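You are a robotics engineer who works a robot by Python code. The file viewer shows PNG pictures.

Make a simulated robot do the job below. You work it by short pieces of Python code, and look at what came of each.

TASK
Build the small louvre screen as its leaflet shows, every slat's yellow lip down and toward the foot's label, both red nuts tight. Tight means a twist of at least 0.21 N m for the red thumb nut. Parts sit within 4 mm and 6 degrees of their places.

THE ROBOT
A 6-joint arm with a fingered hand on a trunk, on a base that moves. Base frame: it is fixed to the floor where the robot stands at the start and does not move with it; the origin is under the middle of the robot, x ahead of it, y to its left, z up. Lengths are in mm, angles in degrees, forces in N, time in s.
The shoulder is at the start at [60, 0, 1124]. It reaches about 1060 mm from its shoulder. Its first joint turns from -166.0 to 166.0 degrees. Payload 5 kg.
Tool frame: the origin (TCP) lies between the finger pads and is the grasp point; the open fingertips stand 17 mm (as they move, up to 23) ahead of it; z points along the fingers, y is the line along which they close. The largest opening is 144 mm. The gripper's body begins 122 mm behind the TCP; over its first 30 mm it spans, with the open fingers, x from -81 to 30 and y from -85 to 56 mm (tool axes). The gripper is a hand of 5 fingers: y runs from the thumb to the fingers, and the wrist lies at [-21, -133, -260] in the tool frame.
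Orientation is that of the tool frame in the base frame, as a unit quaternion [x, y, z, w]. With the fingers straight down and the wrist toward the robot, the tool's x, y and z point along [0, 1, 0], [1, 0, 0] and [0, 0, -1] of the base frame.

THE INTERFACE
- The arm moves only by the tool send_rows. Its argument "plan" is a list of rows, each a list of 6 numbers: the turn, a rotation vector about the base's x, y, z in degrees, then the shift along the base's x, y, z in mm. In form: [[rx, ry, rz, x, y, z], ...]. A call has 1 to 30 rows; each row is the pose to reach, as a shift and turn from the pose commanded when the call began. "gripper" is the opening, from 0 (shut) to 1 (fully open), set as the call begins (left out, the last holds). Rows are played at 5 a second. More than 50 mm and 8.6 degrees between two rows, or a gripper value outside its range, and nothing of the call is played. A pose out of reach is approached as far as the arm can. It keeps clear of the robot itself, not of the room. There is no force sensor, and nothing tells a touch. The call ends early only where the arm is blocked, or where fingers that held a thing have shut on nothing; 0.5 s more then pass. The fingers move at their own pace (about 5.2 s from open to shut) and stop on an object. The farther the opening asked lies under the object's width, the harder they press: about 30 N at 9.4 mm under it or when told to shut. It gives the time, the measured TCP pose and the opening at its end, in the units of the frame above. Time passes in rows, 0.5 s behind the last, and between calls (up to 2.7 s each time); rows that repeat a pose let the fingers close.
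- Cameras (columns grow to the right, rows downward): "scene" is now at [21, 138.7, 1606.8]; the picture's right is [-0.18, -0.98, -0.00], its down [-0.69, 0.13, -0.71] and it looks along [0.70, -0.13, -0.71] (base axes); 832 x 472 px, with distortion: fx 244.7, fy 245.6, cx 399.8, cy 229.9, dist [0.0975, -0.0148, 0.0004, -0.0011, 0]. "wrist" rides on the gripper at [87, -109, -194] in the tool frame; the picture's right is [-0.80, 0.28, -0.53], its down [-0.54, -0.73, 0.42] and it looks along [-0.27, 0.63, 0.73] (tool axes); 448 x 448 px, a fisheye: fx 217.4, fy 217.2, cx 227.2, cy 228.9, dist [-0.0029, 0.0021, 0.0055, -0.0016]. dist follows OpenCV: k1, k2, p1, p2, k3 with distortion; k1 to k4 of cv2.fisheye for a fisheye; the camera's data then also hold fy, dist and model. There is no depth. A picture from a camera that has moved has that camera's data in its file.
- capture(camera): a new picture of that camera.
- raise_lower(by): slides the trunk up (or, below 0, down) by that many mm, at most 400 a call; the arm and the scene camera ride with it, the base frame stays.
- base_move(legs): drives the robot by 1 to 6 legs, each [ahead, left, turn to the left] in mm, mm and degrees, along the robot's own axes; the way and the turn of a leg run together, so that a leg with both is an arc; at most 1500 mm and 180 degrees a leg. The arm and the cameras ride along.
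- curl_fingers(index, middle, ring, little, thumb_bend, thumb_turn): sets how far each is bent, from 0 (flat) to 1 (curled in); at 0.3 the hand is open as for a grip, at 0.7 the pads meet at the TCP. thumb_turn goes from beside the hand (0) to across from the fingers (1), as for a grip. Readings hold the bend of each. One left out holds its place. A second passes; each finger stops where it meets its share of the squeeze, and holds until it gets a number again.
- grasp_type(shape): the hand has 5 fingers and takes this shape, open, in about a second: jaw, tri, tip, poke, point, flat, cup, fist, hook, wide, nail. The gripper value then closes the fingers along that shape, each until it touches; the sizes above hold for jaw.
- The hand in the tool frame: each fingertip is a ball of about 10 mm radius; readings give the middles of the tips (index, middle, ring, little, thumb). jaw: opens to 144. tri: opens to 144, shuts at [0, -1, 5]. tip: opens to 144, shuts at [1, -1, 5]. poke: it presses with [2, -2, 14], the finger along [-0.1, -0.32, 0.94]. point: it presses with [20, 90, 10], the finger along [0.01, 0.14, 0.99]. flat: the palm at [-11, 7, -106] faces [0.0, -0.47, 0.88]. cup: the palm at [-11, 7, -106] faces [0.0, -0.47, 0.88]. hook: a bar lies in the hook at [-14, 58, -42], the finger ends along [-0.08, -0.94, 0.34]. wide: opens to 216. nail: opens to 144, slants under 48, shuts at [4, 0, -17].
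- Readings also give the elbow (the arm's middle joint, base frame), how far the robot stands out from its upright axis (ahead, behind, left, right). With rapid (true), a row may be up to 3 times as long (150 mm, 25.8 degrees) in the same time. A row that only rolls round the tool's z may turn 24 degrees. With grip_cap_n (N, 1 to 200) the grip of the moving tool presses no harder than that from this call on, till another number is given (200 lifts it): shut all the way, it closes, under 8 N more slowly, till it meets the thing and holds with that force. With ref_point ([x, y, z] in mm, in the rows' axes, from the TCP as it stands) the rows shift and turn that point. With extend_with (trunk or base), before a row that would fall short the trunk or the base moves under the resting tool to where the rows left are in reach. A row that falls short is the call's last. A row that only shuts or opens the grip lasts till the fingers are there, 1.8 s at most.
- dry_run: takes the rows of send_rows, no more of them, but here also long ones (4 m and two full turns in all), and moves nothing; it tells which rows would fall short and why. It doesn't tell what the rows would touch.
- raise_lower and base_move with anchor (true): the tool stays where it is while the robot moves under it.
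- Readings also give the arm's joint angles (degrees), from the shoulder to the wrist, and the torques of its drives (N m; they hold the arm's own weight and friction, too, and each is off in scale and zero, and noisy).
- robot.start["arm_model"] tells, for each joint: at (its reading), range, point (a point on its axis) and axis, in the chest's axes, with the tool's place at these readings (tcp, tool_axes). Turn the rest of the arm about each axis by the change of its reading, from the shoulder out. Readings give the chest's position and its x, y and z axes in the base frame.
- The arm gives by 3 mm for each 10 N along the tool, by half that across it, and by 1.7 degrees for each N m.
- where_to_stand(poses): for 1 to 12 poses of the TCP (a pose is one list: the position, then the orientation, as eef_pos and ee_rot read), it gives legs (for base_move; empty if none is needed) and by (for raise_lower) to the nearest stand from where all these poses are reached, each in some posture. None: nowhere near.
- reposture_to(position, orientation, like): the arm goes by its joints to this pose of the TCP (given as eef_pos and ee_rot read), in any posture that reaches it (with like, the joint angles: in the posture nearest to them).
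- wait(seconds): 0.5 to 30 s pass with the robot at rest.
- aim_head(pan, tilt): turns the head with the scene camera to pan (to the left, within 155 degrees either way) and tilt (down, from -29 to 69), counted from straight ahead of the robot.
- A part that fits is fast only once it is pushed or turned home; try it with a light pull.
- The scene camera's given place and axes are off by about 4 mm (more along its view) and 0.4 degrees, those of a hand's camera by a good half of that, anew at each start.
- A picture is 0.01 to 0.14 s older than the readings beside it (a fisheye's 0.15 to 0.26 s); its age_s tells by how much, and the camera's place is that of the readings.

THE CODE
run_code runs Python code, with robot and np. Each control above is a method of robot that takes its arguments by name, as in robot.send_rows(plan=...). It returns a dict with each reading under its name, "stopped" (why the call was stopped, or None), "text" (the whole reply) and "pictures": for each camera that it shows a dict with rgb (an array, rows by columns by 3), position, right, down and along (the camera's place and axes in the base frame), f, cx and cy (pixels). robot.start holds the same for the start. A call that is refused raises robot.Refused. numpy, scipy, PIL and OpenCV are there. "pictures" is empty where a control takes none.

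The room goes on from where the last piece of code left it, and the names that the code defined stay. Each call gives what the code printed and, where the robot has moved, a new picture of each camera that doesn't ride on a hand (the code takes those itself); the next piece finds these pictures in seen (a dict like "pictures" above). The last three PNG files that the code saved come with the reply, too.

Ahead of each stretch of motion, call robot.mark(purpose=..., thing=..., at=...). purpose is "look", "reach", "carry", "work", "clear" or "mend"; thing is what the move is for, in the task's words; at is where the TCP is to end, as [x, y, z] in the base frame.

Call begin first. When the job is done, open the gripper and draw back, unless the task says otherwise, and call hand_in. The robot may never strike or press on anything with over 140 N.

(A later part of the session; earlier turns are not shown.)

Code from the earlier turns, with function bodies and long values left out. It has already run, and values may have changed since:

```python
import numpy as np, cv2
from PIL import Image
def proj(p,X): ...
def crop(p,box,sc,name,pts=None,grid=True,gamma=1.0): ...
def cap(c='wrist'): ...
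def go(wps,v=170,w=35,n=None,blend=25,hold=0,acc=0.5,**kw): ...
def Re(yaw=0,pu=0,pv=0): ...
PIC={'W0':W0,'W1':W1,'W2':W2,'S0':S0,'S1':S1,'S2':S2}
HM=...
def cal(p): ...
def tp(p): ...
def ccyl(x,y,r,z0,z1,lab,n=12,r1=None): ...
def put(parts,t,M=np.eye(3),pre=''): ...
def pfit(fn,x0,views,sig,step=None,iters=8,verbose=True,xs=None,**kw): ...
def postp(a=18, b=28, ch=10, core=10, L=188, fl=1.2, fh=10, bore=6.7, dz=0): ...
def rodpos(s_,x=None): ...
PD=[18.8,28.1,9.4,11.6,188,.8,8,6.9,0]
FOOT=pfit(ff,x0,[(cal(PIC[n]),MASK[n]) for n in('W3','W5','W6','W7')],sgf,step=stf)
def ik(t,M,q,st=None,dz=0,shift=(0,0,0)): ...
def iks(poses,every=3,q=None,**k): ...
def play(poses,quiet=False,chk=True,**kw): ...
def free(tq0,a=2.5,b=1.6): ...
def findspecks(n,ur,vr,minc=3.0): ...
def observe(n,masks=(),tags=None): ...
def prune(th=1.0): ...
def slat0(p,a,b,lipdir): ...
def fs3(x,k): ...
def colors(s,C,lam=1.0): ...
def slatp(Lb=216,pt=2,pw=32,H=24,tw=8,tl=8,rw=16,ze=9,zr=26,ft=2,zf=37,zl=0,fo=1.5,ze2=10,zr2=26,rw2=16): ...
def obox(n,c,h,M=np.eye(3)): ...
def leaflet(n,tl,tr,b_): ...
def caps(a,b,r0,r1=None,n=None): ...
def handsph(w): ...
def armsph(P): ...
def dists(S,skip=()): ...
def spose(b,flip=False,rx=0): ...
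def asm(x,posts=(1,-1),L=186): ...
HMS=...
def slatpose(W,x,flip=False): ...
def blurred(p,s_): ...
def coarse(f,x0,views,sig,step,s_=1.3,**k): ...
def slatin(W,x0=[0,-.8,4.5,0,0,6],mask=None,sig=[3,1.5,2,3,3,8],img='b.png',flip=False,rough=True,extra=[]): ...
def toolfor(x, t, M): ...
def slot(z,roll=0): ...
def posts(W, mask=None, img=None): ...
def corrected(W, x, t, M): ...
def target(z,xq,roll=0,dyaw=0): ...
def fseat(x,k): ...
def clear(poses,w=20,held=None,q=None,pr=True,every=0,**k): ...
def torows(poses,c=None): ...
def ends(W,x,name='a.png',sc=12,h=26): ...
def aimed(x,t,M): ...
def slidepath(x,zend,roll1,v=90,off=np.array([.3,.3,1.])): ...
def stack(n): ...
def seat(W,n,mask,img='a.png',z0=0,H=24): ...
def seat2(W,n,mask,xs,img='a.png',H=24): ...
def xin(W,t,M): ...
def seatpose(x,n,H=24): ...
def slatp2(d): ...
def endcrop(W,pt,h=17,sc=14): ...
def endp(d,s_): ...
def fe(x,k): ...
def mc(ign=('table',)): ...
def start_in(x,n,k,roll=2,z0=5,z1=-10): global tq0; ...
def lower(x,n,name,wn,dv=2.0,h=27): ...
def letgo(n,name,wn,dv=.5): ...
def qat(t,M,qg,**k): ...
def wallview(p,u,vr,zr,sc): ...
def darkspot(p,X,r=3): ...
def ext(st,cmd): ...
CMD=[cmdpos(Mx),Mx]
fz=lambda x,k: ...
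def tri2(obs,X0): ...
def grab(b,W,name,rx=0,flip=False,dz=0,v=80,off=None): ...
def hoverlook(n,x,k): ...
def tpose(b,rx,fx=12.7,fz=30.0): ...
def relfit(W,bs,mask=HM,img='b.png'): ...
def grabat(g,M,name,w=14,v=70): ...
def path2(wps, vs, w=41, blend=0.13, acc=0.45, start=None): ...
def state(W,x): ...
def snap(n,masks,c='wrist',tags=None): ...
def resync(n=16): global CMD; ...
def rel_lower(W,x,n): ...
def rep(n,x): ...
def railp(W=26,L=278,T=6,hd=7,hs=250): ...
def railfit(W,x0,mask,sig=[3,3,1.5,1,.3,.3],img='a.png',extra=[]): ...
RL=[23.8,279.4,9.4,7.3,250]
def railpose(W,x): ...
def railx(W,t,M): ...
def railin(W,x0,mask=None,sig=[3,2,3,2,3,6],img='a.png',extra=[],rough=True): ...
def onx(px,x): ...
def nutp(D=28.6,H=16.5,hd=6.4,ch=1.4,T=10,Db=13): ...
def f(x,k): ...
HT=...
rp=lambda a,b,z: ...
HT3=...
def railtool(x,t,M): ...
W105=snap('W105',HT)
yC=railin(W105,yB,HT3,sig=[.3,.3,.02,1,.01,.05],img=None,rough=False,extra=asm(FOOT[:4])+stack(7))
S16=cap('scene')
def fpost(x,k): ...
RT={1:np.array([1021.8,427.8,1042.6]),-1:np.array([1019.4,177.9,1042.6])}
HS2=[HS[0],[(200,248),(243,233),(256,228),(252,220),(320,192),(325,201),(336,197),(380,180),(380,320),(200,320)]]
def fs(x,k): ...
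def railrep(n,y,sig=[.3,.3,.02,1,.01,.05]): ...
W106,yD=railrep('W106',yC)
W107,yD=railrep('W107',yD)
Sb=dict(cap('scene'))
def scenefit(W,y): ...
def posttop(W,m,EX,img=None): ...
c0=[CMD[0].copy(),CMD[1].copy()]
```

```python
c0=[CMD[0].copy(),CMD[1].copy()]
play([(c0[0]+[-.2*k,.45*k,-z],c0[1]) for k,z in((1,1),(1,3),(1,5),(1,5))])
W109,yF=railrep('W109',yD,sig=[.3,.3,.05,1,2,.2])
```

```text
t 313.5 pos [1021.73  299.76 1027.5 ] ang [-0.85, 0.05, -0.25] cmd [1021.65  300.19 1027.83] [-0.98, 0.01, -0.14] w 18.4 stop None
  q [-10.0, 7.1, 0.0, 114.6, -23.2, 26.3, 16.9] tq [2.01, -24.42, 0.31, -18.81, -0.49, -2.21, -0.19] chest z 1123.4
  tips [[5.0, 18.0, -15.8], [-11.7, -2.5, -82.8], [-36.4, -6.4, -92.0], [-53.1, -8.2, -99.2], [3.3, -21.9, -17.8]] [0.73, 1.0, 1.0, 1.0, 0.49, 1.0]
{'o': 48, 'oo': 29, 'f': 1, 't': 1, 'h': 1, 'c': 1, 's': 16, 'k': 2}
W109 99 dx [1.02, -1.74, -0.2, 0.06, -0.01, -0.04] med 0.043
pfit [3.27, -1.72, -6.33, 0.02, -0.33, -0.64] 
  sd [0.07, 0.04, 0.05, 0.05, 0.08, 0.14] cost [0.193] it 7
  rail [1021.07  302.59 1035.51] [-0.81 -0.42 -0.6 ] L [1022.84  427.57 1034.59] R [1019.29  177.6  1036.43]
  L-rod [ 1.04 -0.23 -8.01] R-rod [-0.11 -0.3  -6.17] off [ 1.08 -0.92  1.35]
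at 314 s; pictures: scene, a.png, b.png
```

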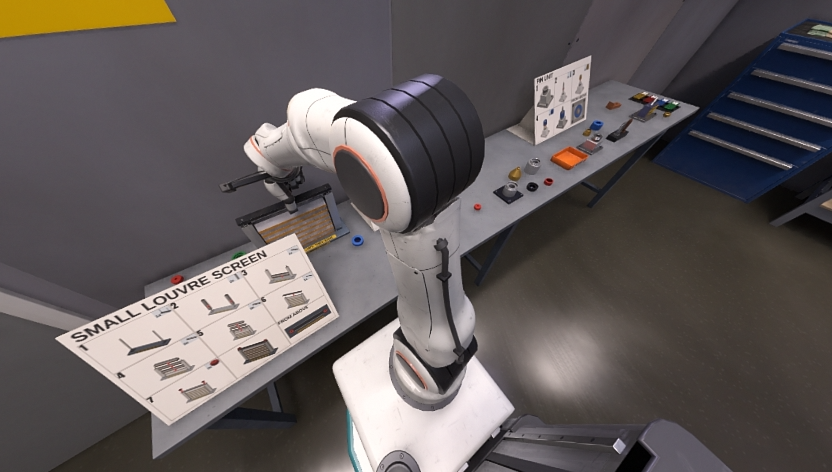

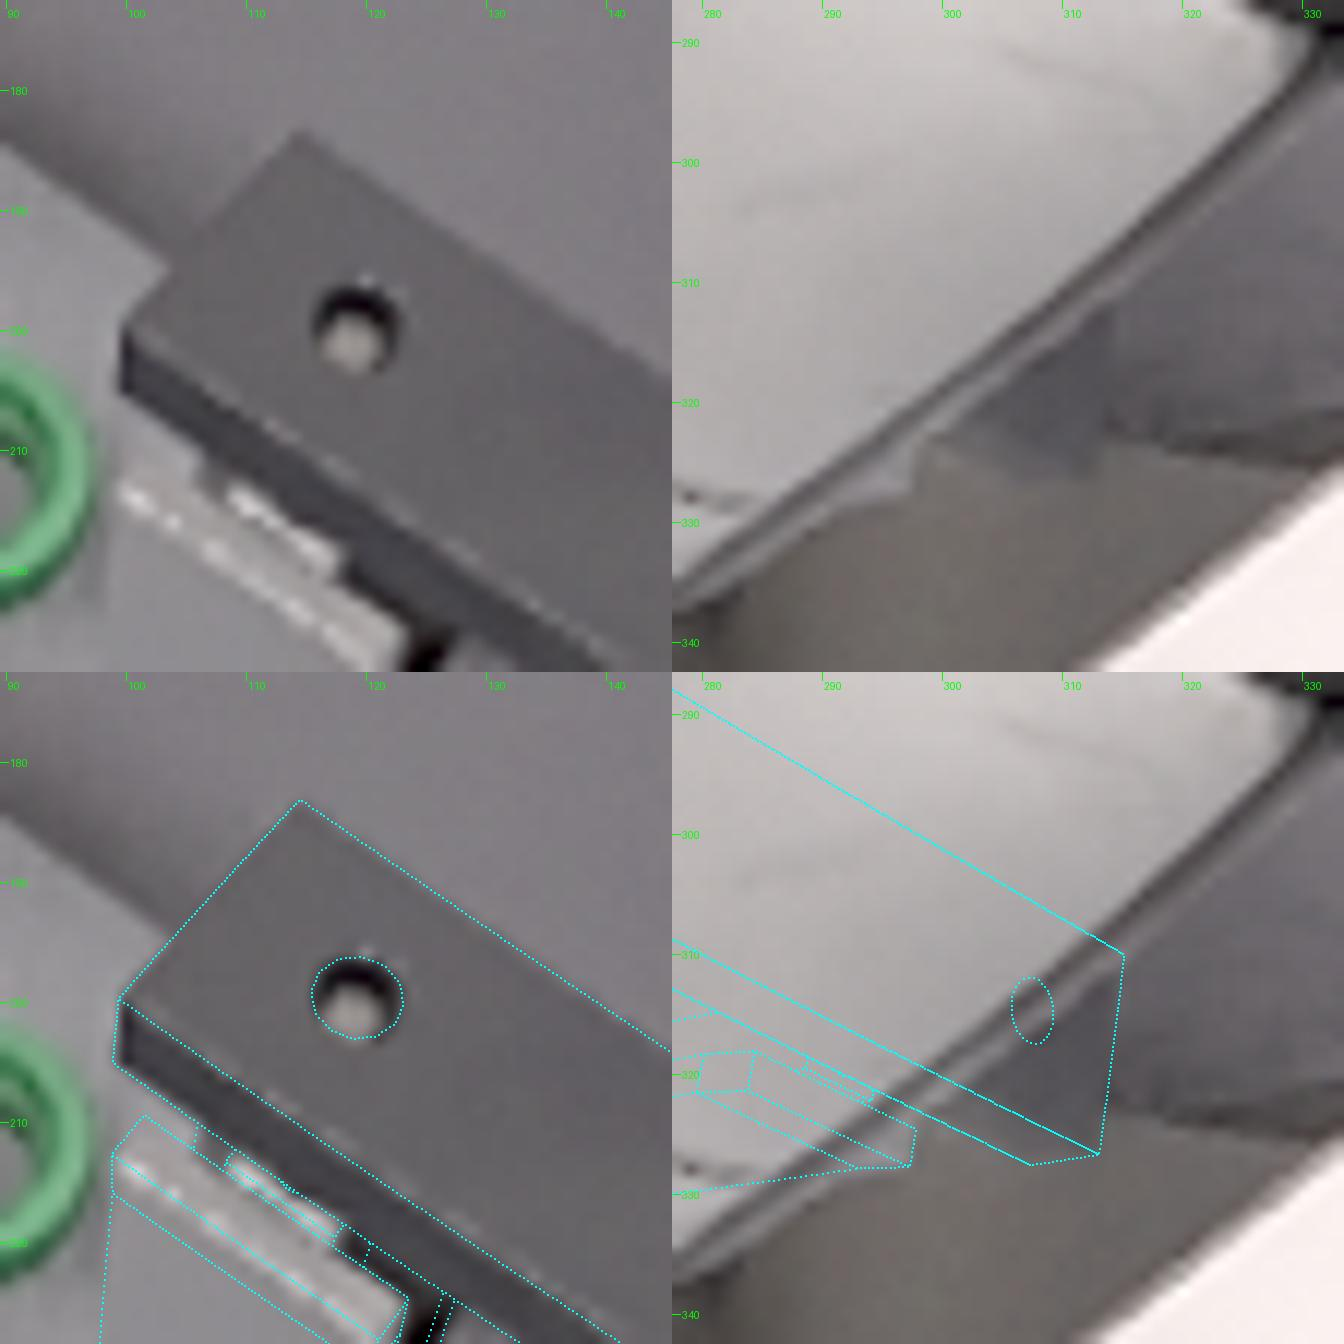

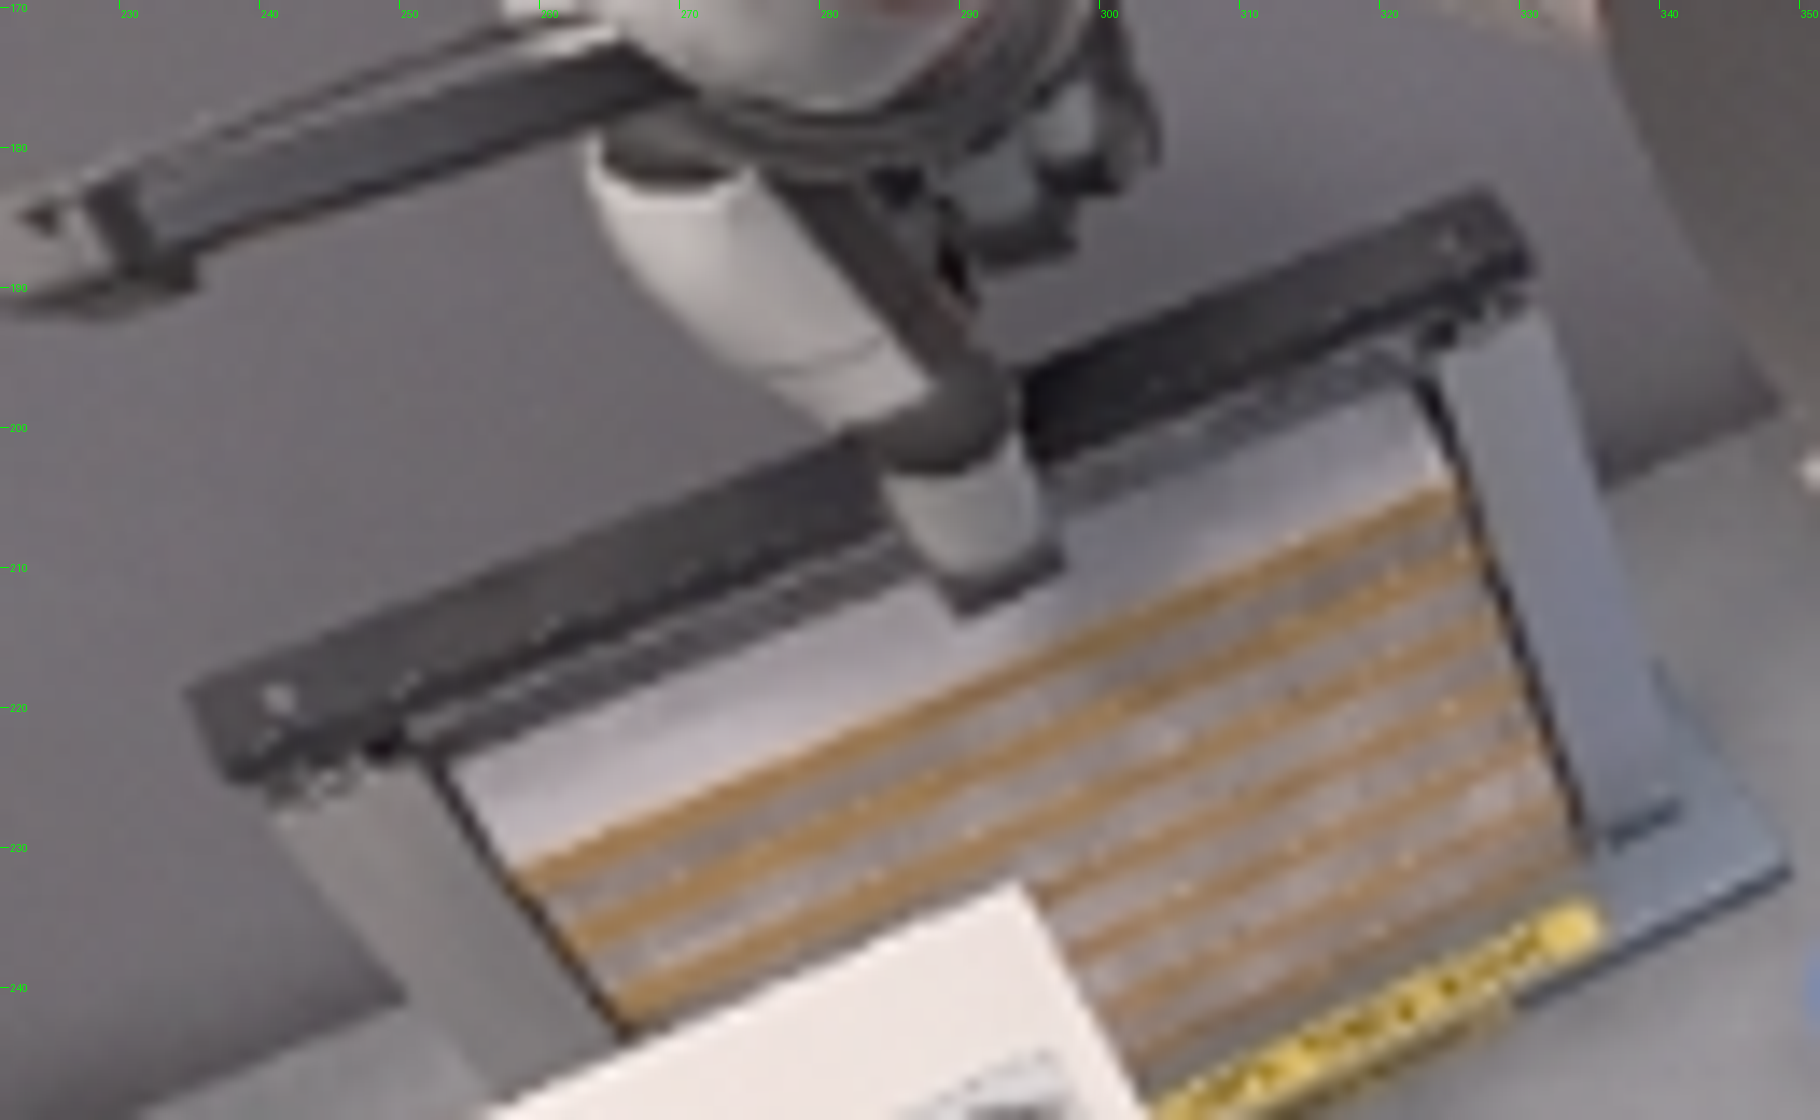

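```python
c0=[CMD[0].copy(),CMD[1].copy()]
go([(c0[0]+[-.35,.15,-16.5],Re(.15,.2,0)@c0[1])],v=22,acc=.3,hold=1)
W110,yG=railrep('W110',yD,sig=[.3,.3,.5,1,2,.2])
```

```text
t 315.1 pos [1022.46  299.75 1015.9 ] ang [-0.85, -0.32, 0.04] cmd [1021.3   300.34 1011.33] [-0.83, 0.01, 0.06] w 20.9 stop None
  q [-10.1, 8.0, 0.0, 115.3, -24.1, 24.1, 19.3] tq [1.02, -17.71, 0.32, -14.11, -0.39, -1.43, -0.32] chest z 1122.9
  tips [[4.6, 17.6, -18.3], [-11.7, -2.5, -82.8], [-36.4, -6.4, -92.0], [-53.1, -8.2, -99.2], [3.3, -21.9, -17.8]] [0.73, 1.0, 1.0, 1.0, 0.48, 1.0]
{'o': 44, 'oo': 26, 'f': 1, 't': 1, 'h': 1, 'c': 1, 's': 11, 'k': 2}
W110 87 dx [-0.79, -0.78, 0.59, 0.03, 0.06, 0.01] med 0.04
pfit [3.35, -3.21, -5.84, 1.16, 1.47, -0.82] 
  sd [0.11, 0.09, 0.15, 0.05, 0.09, 0.16] cost [0.46] it 11
  rail [1019.41  303.77 1022.58] [ 0.33  1.52 -1.06] L [1018.7   428.72 1025.91] R [1020.12  178.81 1019.26]
  L-rod [ -3.1    0.92 -16.69] R-rod [  0.72   0.91 -23.34] off [1.3  0.03 5.42]
at 315 s; pictures: scene, a.png, b.png
```

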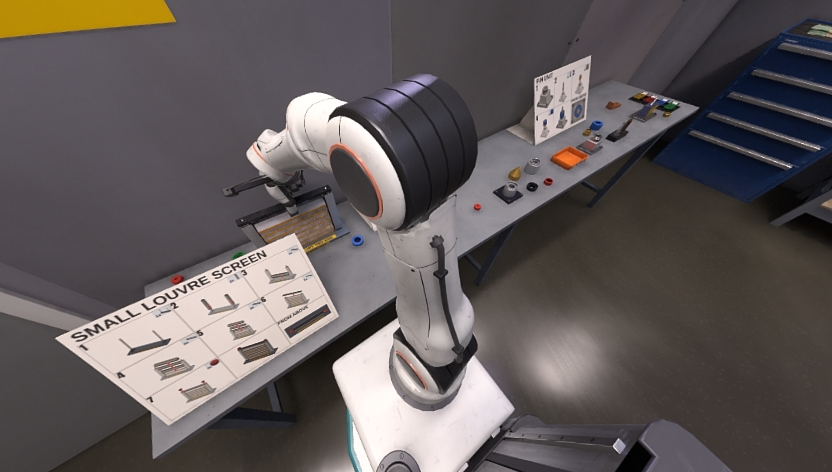

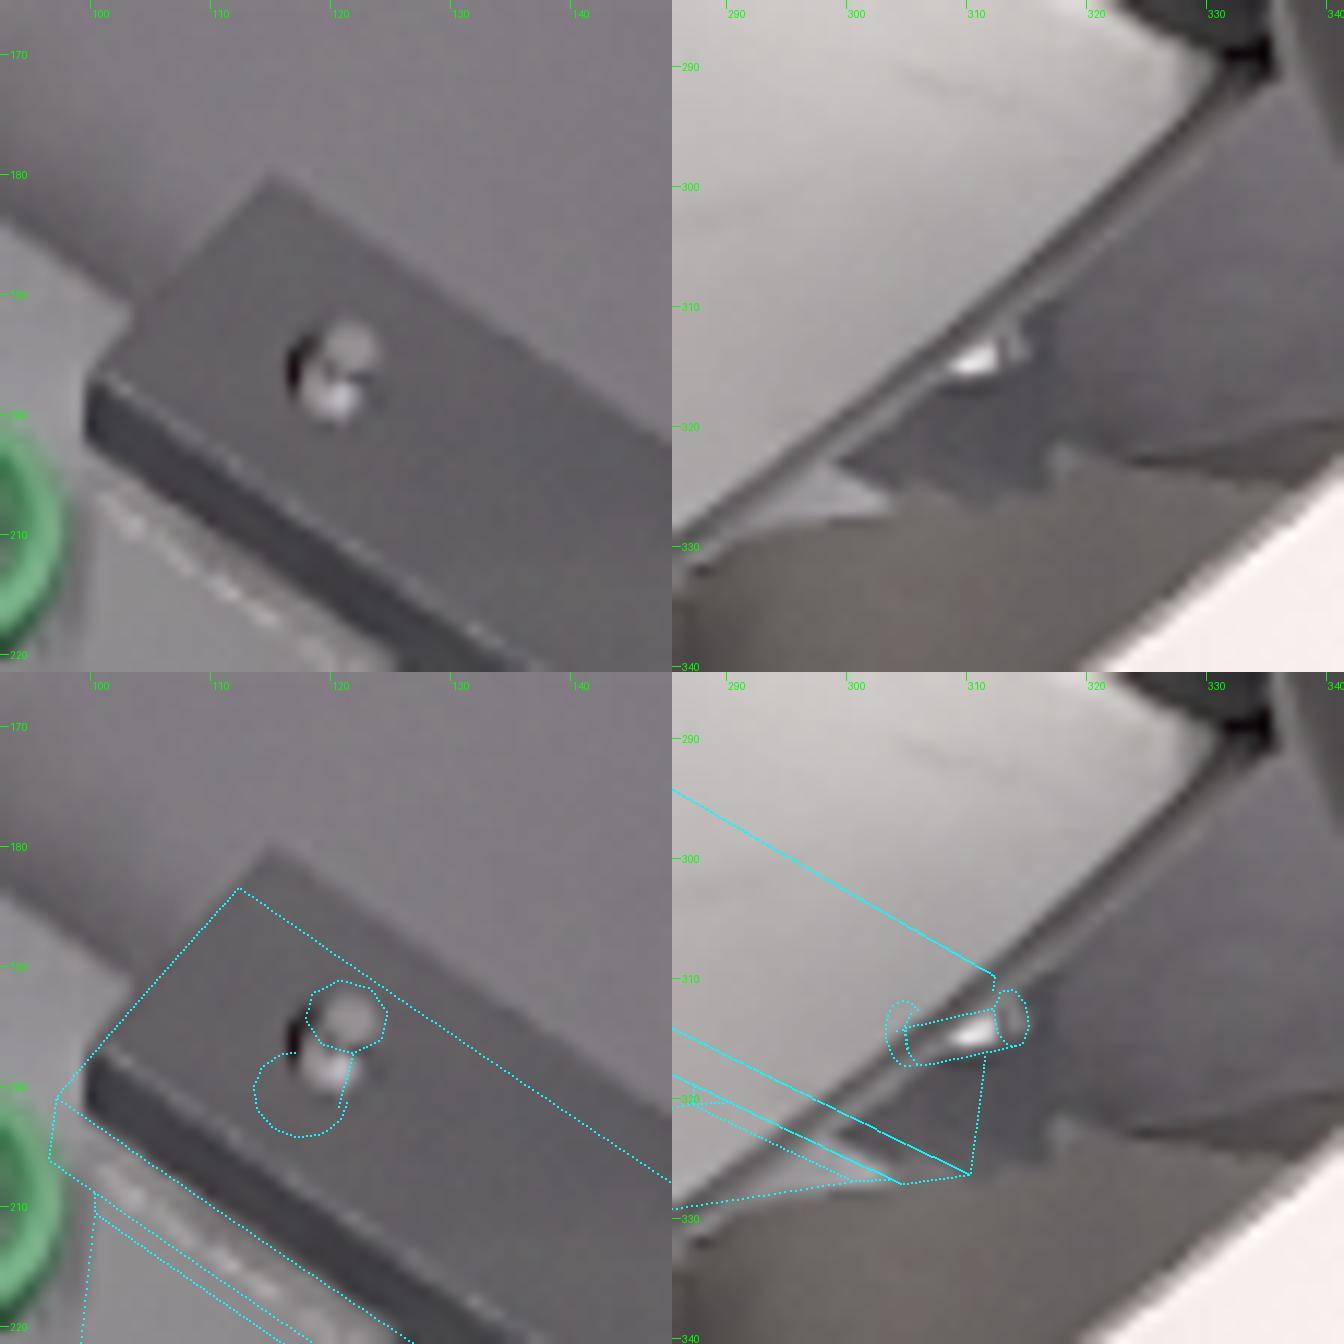

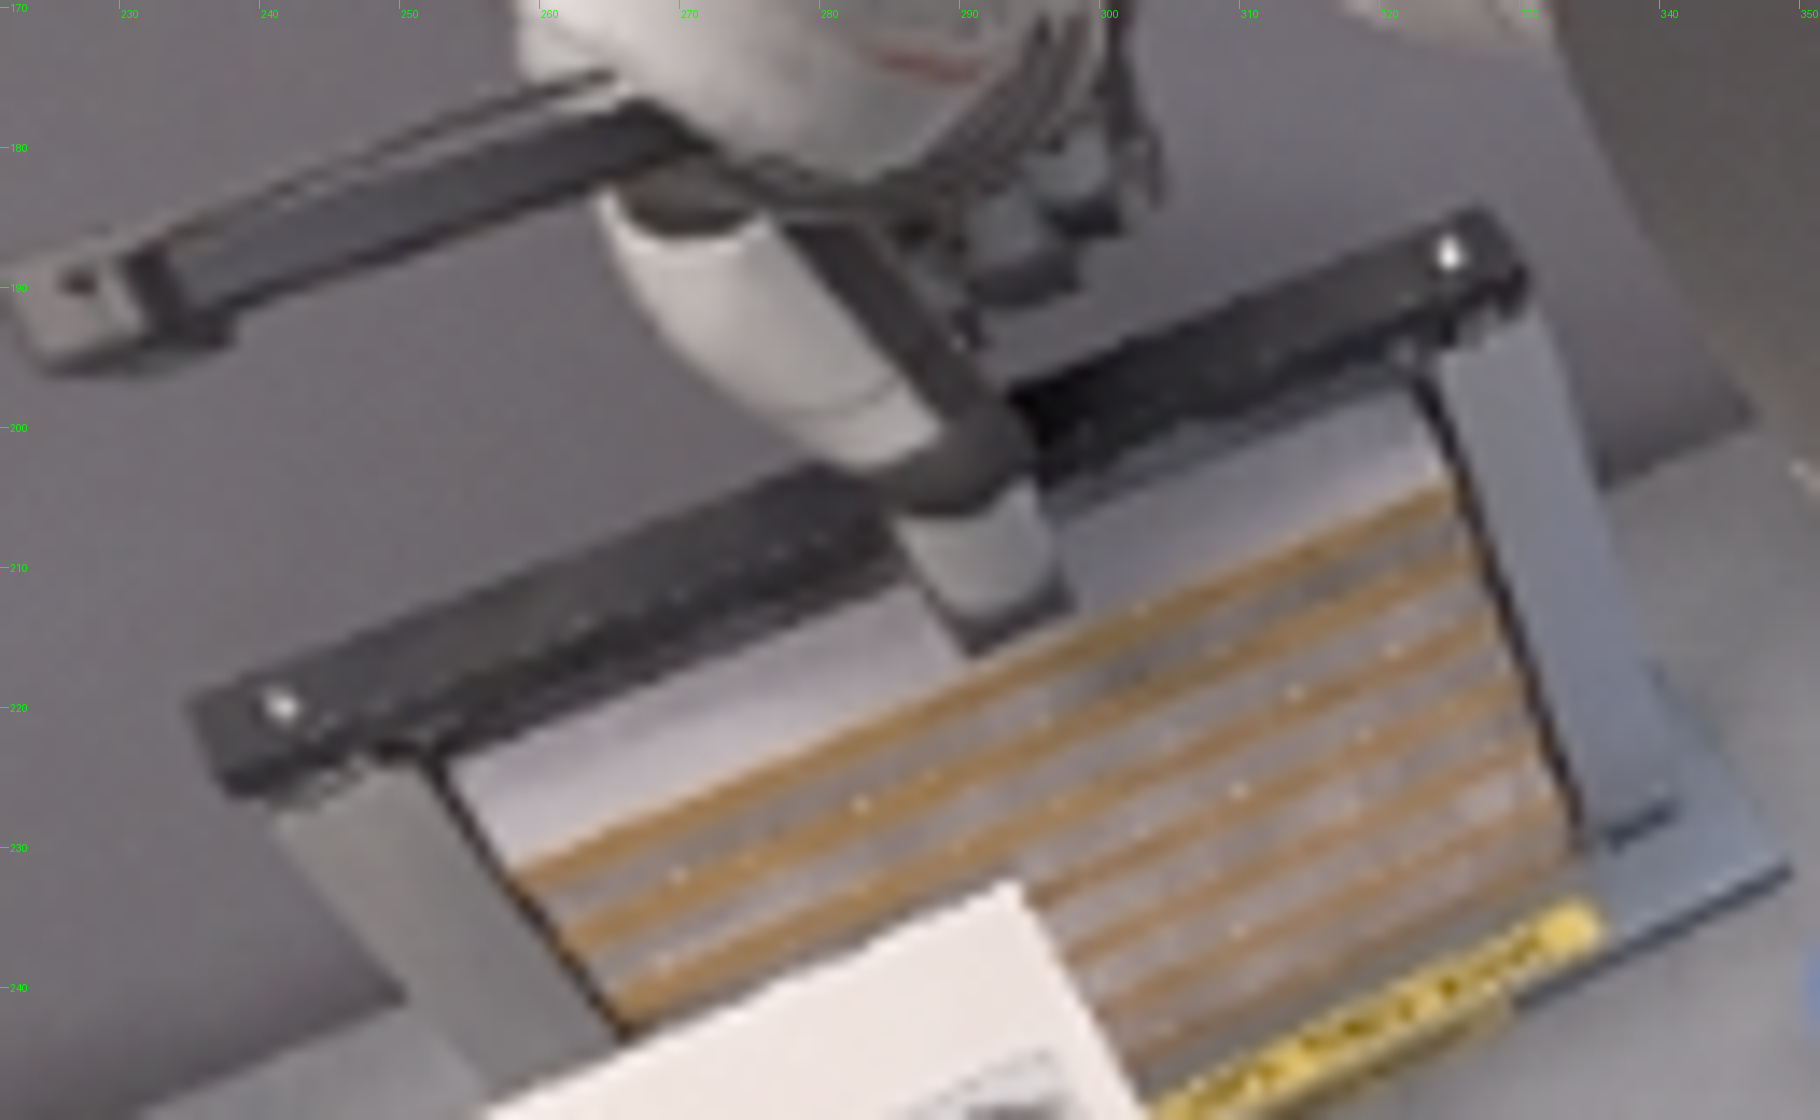

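```python
W111=snap('W111',HT)
EXA=asm(np.r_[FOOT[:3]+[-.4,.3,0],FOOT[3],187,210.3])+stack(7)
yG=railin(W111,yD+[0,0,-6,0,0,0],HT3,sig=[1,1,2,1,1,3],extra=EXA,img='c.png')
t,M=railpose(W111,yG); print('  L-rod',(t+M@[0,125,0]-RT[1]).round(2),'R-rod',(t+M@[0,-125,0]-RT[-1]).round(2),'off',(tp(W111)[0]-CMD[0]).round(2))
Wa=dict(W111); Wa['rgb']=np.mean([cap()['rgb'] for i in range(6)],0).round().astype(np.uint8)
crop(Wa,(80,160,340,350),7,'a.png',gamma=.6)
ims=[]
for W in(W109,Wa):
    crop(W,(108,185,132,209),35,'/tmp/t.jpg',gamma=.7); ims.append(np.array(Image.open('/tmp/t.jpg')))
Image.fromarray(np.concatenate(ims,1)).save('b.png')
```

```text
{'o': 44, 'oo': 26, 'f': 1, 't': 1, 'h': 1, 'c': 1, 's': 12, 'k': 2}
W111 88 dx [-0.87, -0.77, 0.52, 0.03, 0.06, 0.01] med 0.037
pfit [3.09, -1.6, -11.56, 0.18, -0.23, -0.68] 
  sd [0.06, 0.07, 0.1, 0.04, 0.06, 0.18] cost [0.175] it 7
  rail [1020.94  303.55 1028.33] [-0.66 -0.18 -0.92] L [1022.37  428.55 1027.95] R [1019.51  178.56 1028.72]
  L-rod [  0.57   0.75 -14.65] R-rod [  0.11   0.66 -13.88] off [1.25 0.11 5.45]
at 315 s; pictures: c.png, a.png, b.png
```

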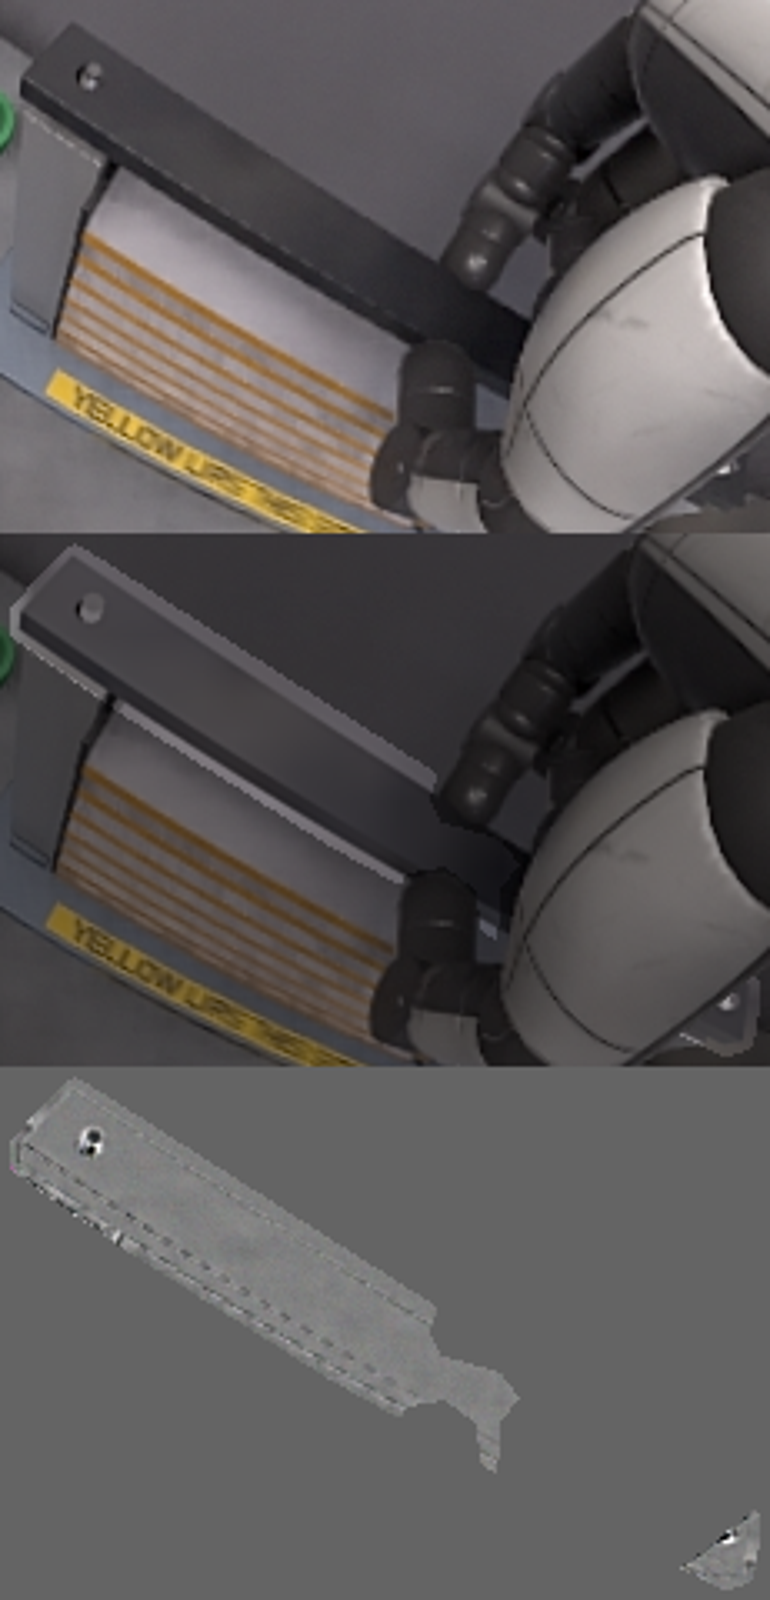

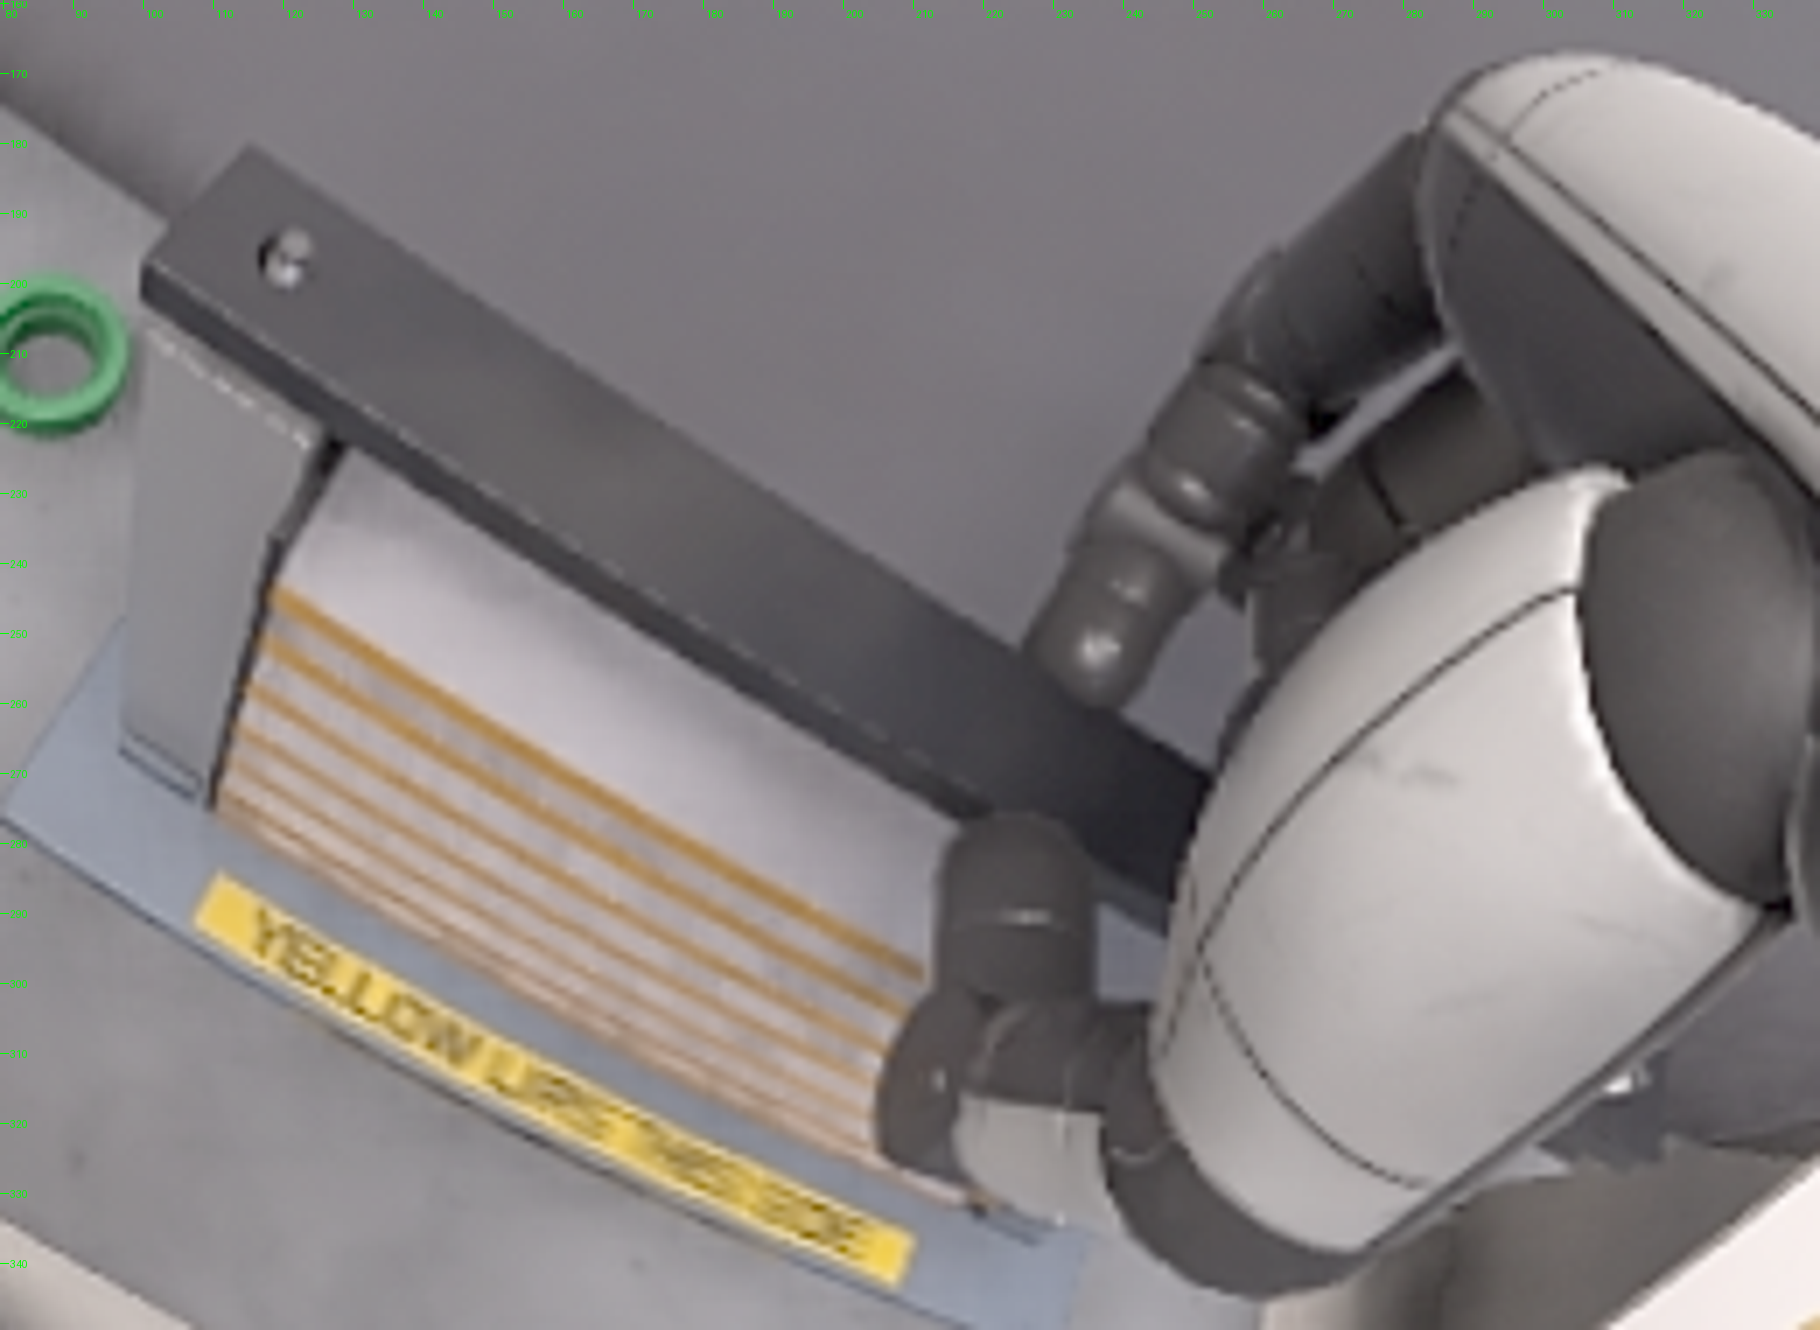

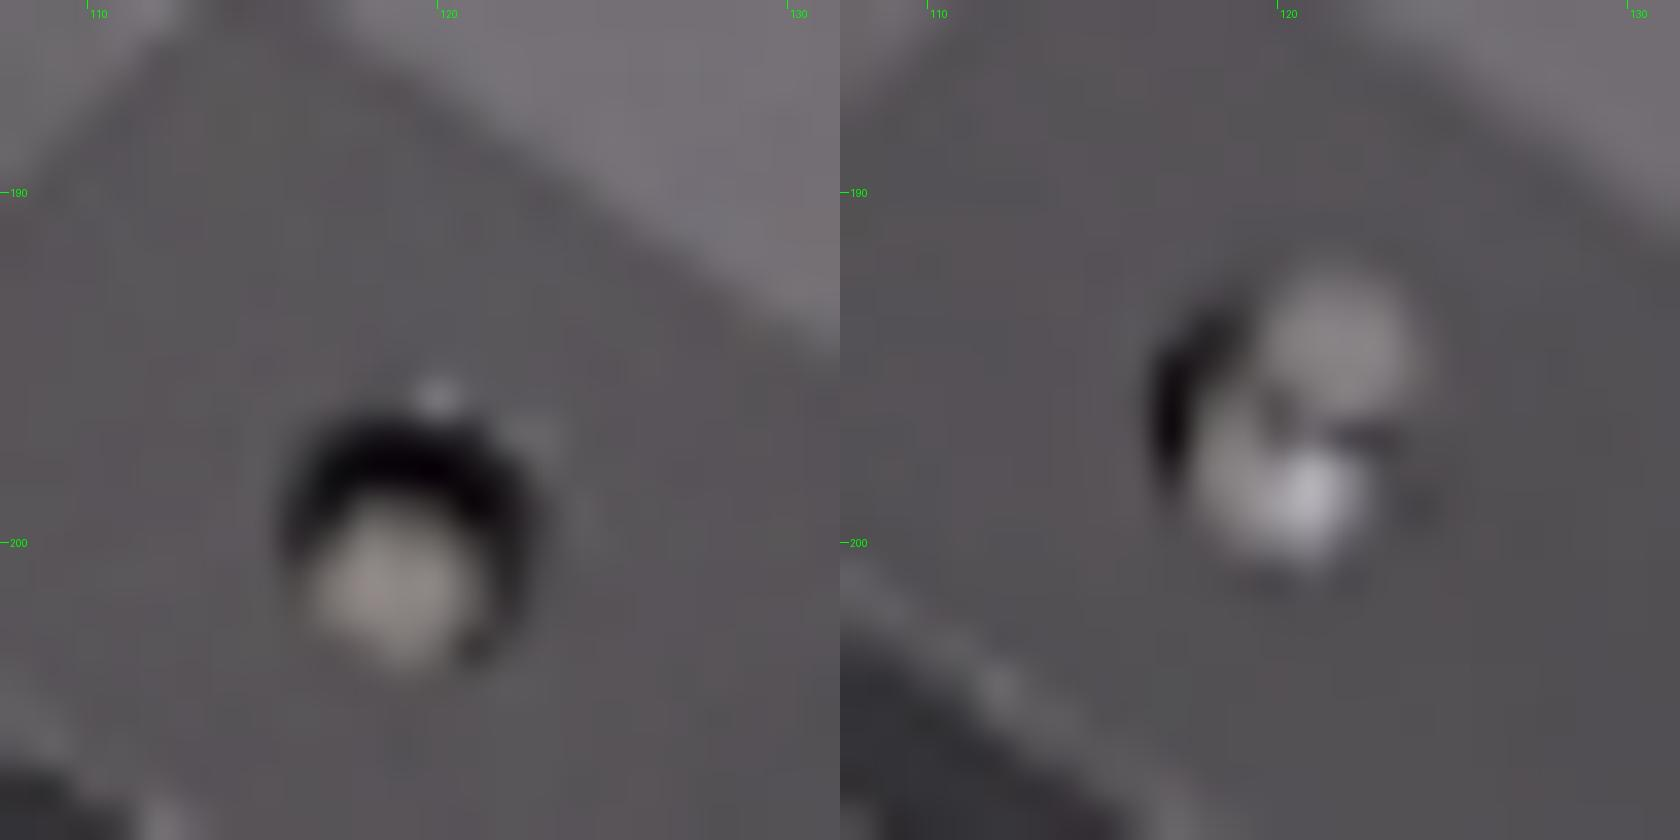

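```python
c0=[CMD[0].copy(),CMD[1].copy()]
play([(c0[0]+d,c0[1]) for d in([-.1,-.1,1.5],[-.25,-.45,2.5],[-.4,-.8,2.5],[-.5,-1.15,2.5],[-.55,-1.5,2.5],[-.55,-1.5,2.5])])
W112,yH=railrep('W112',yG,sig=[.5,.5,.5,1,2,1])
```

```text
t 316.3 pos [1020.97  298.73 1013.4 ] ang [-0.69, 0.14, -0.18] cmd [1020.75  298.84 1013.83] [-0.83, 0.01, 0.06] w 19.4 stop None
  q [-9.9, 8.1, 0.0, 115.5, -23.9, 24.1, 18.9] tq [2.3, -24.03, 0.46, -17.92, -0.56, -1.99, -0.27] chest z 1123.1
  tips [[4.0, 18.1, -16.7], [-11.7, -2.5, -82.8], [-36.4, -6.4, -92.0], [-53.9, -6.7, -99.9], [3.0, -23.4, -16.9]] [0.73, 1.0, 1.0, 1.0, 0.49, 1.0]
{'o': 45, 'oo': 25, 'f': 1, 't': 1, 'h': 1, 'c': 1, 's': 12, 'k': 2}
W112 88 dx [-1.49, -0.05, -0.21, 0.01, 0.02, 0.06] med 0.044
pfit [3.61, -1.14, -9.82, -0.01, 0.2, -1.78] 
  sd [0.06, 0.06, 0.09, 0.04, 0.06, 0.19] cost [0.179] it 9
  rail [1020.44  302.73 1023.25] [-0.83  0.15 -1.71] L [1022.26  427.72 1023.57] R [1018.62  177.75 1022.93]
  L-rod [  0.46  -0.08 -19.03] R-rod [ -0.78  -0.15 -19.67] off [ 0.76  0.26 -0.41]
at 316 s; pictures: scene, a.png, b.png
```

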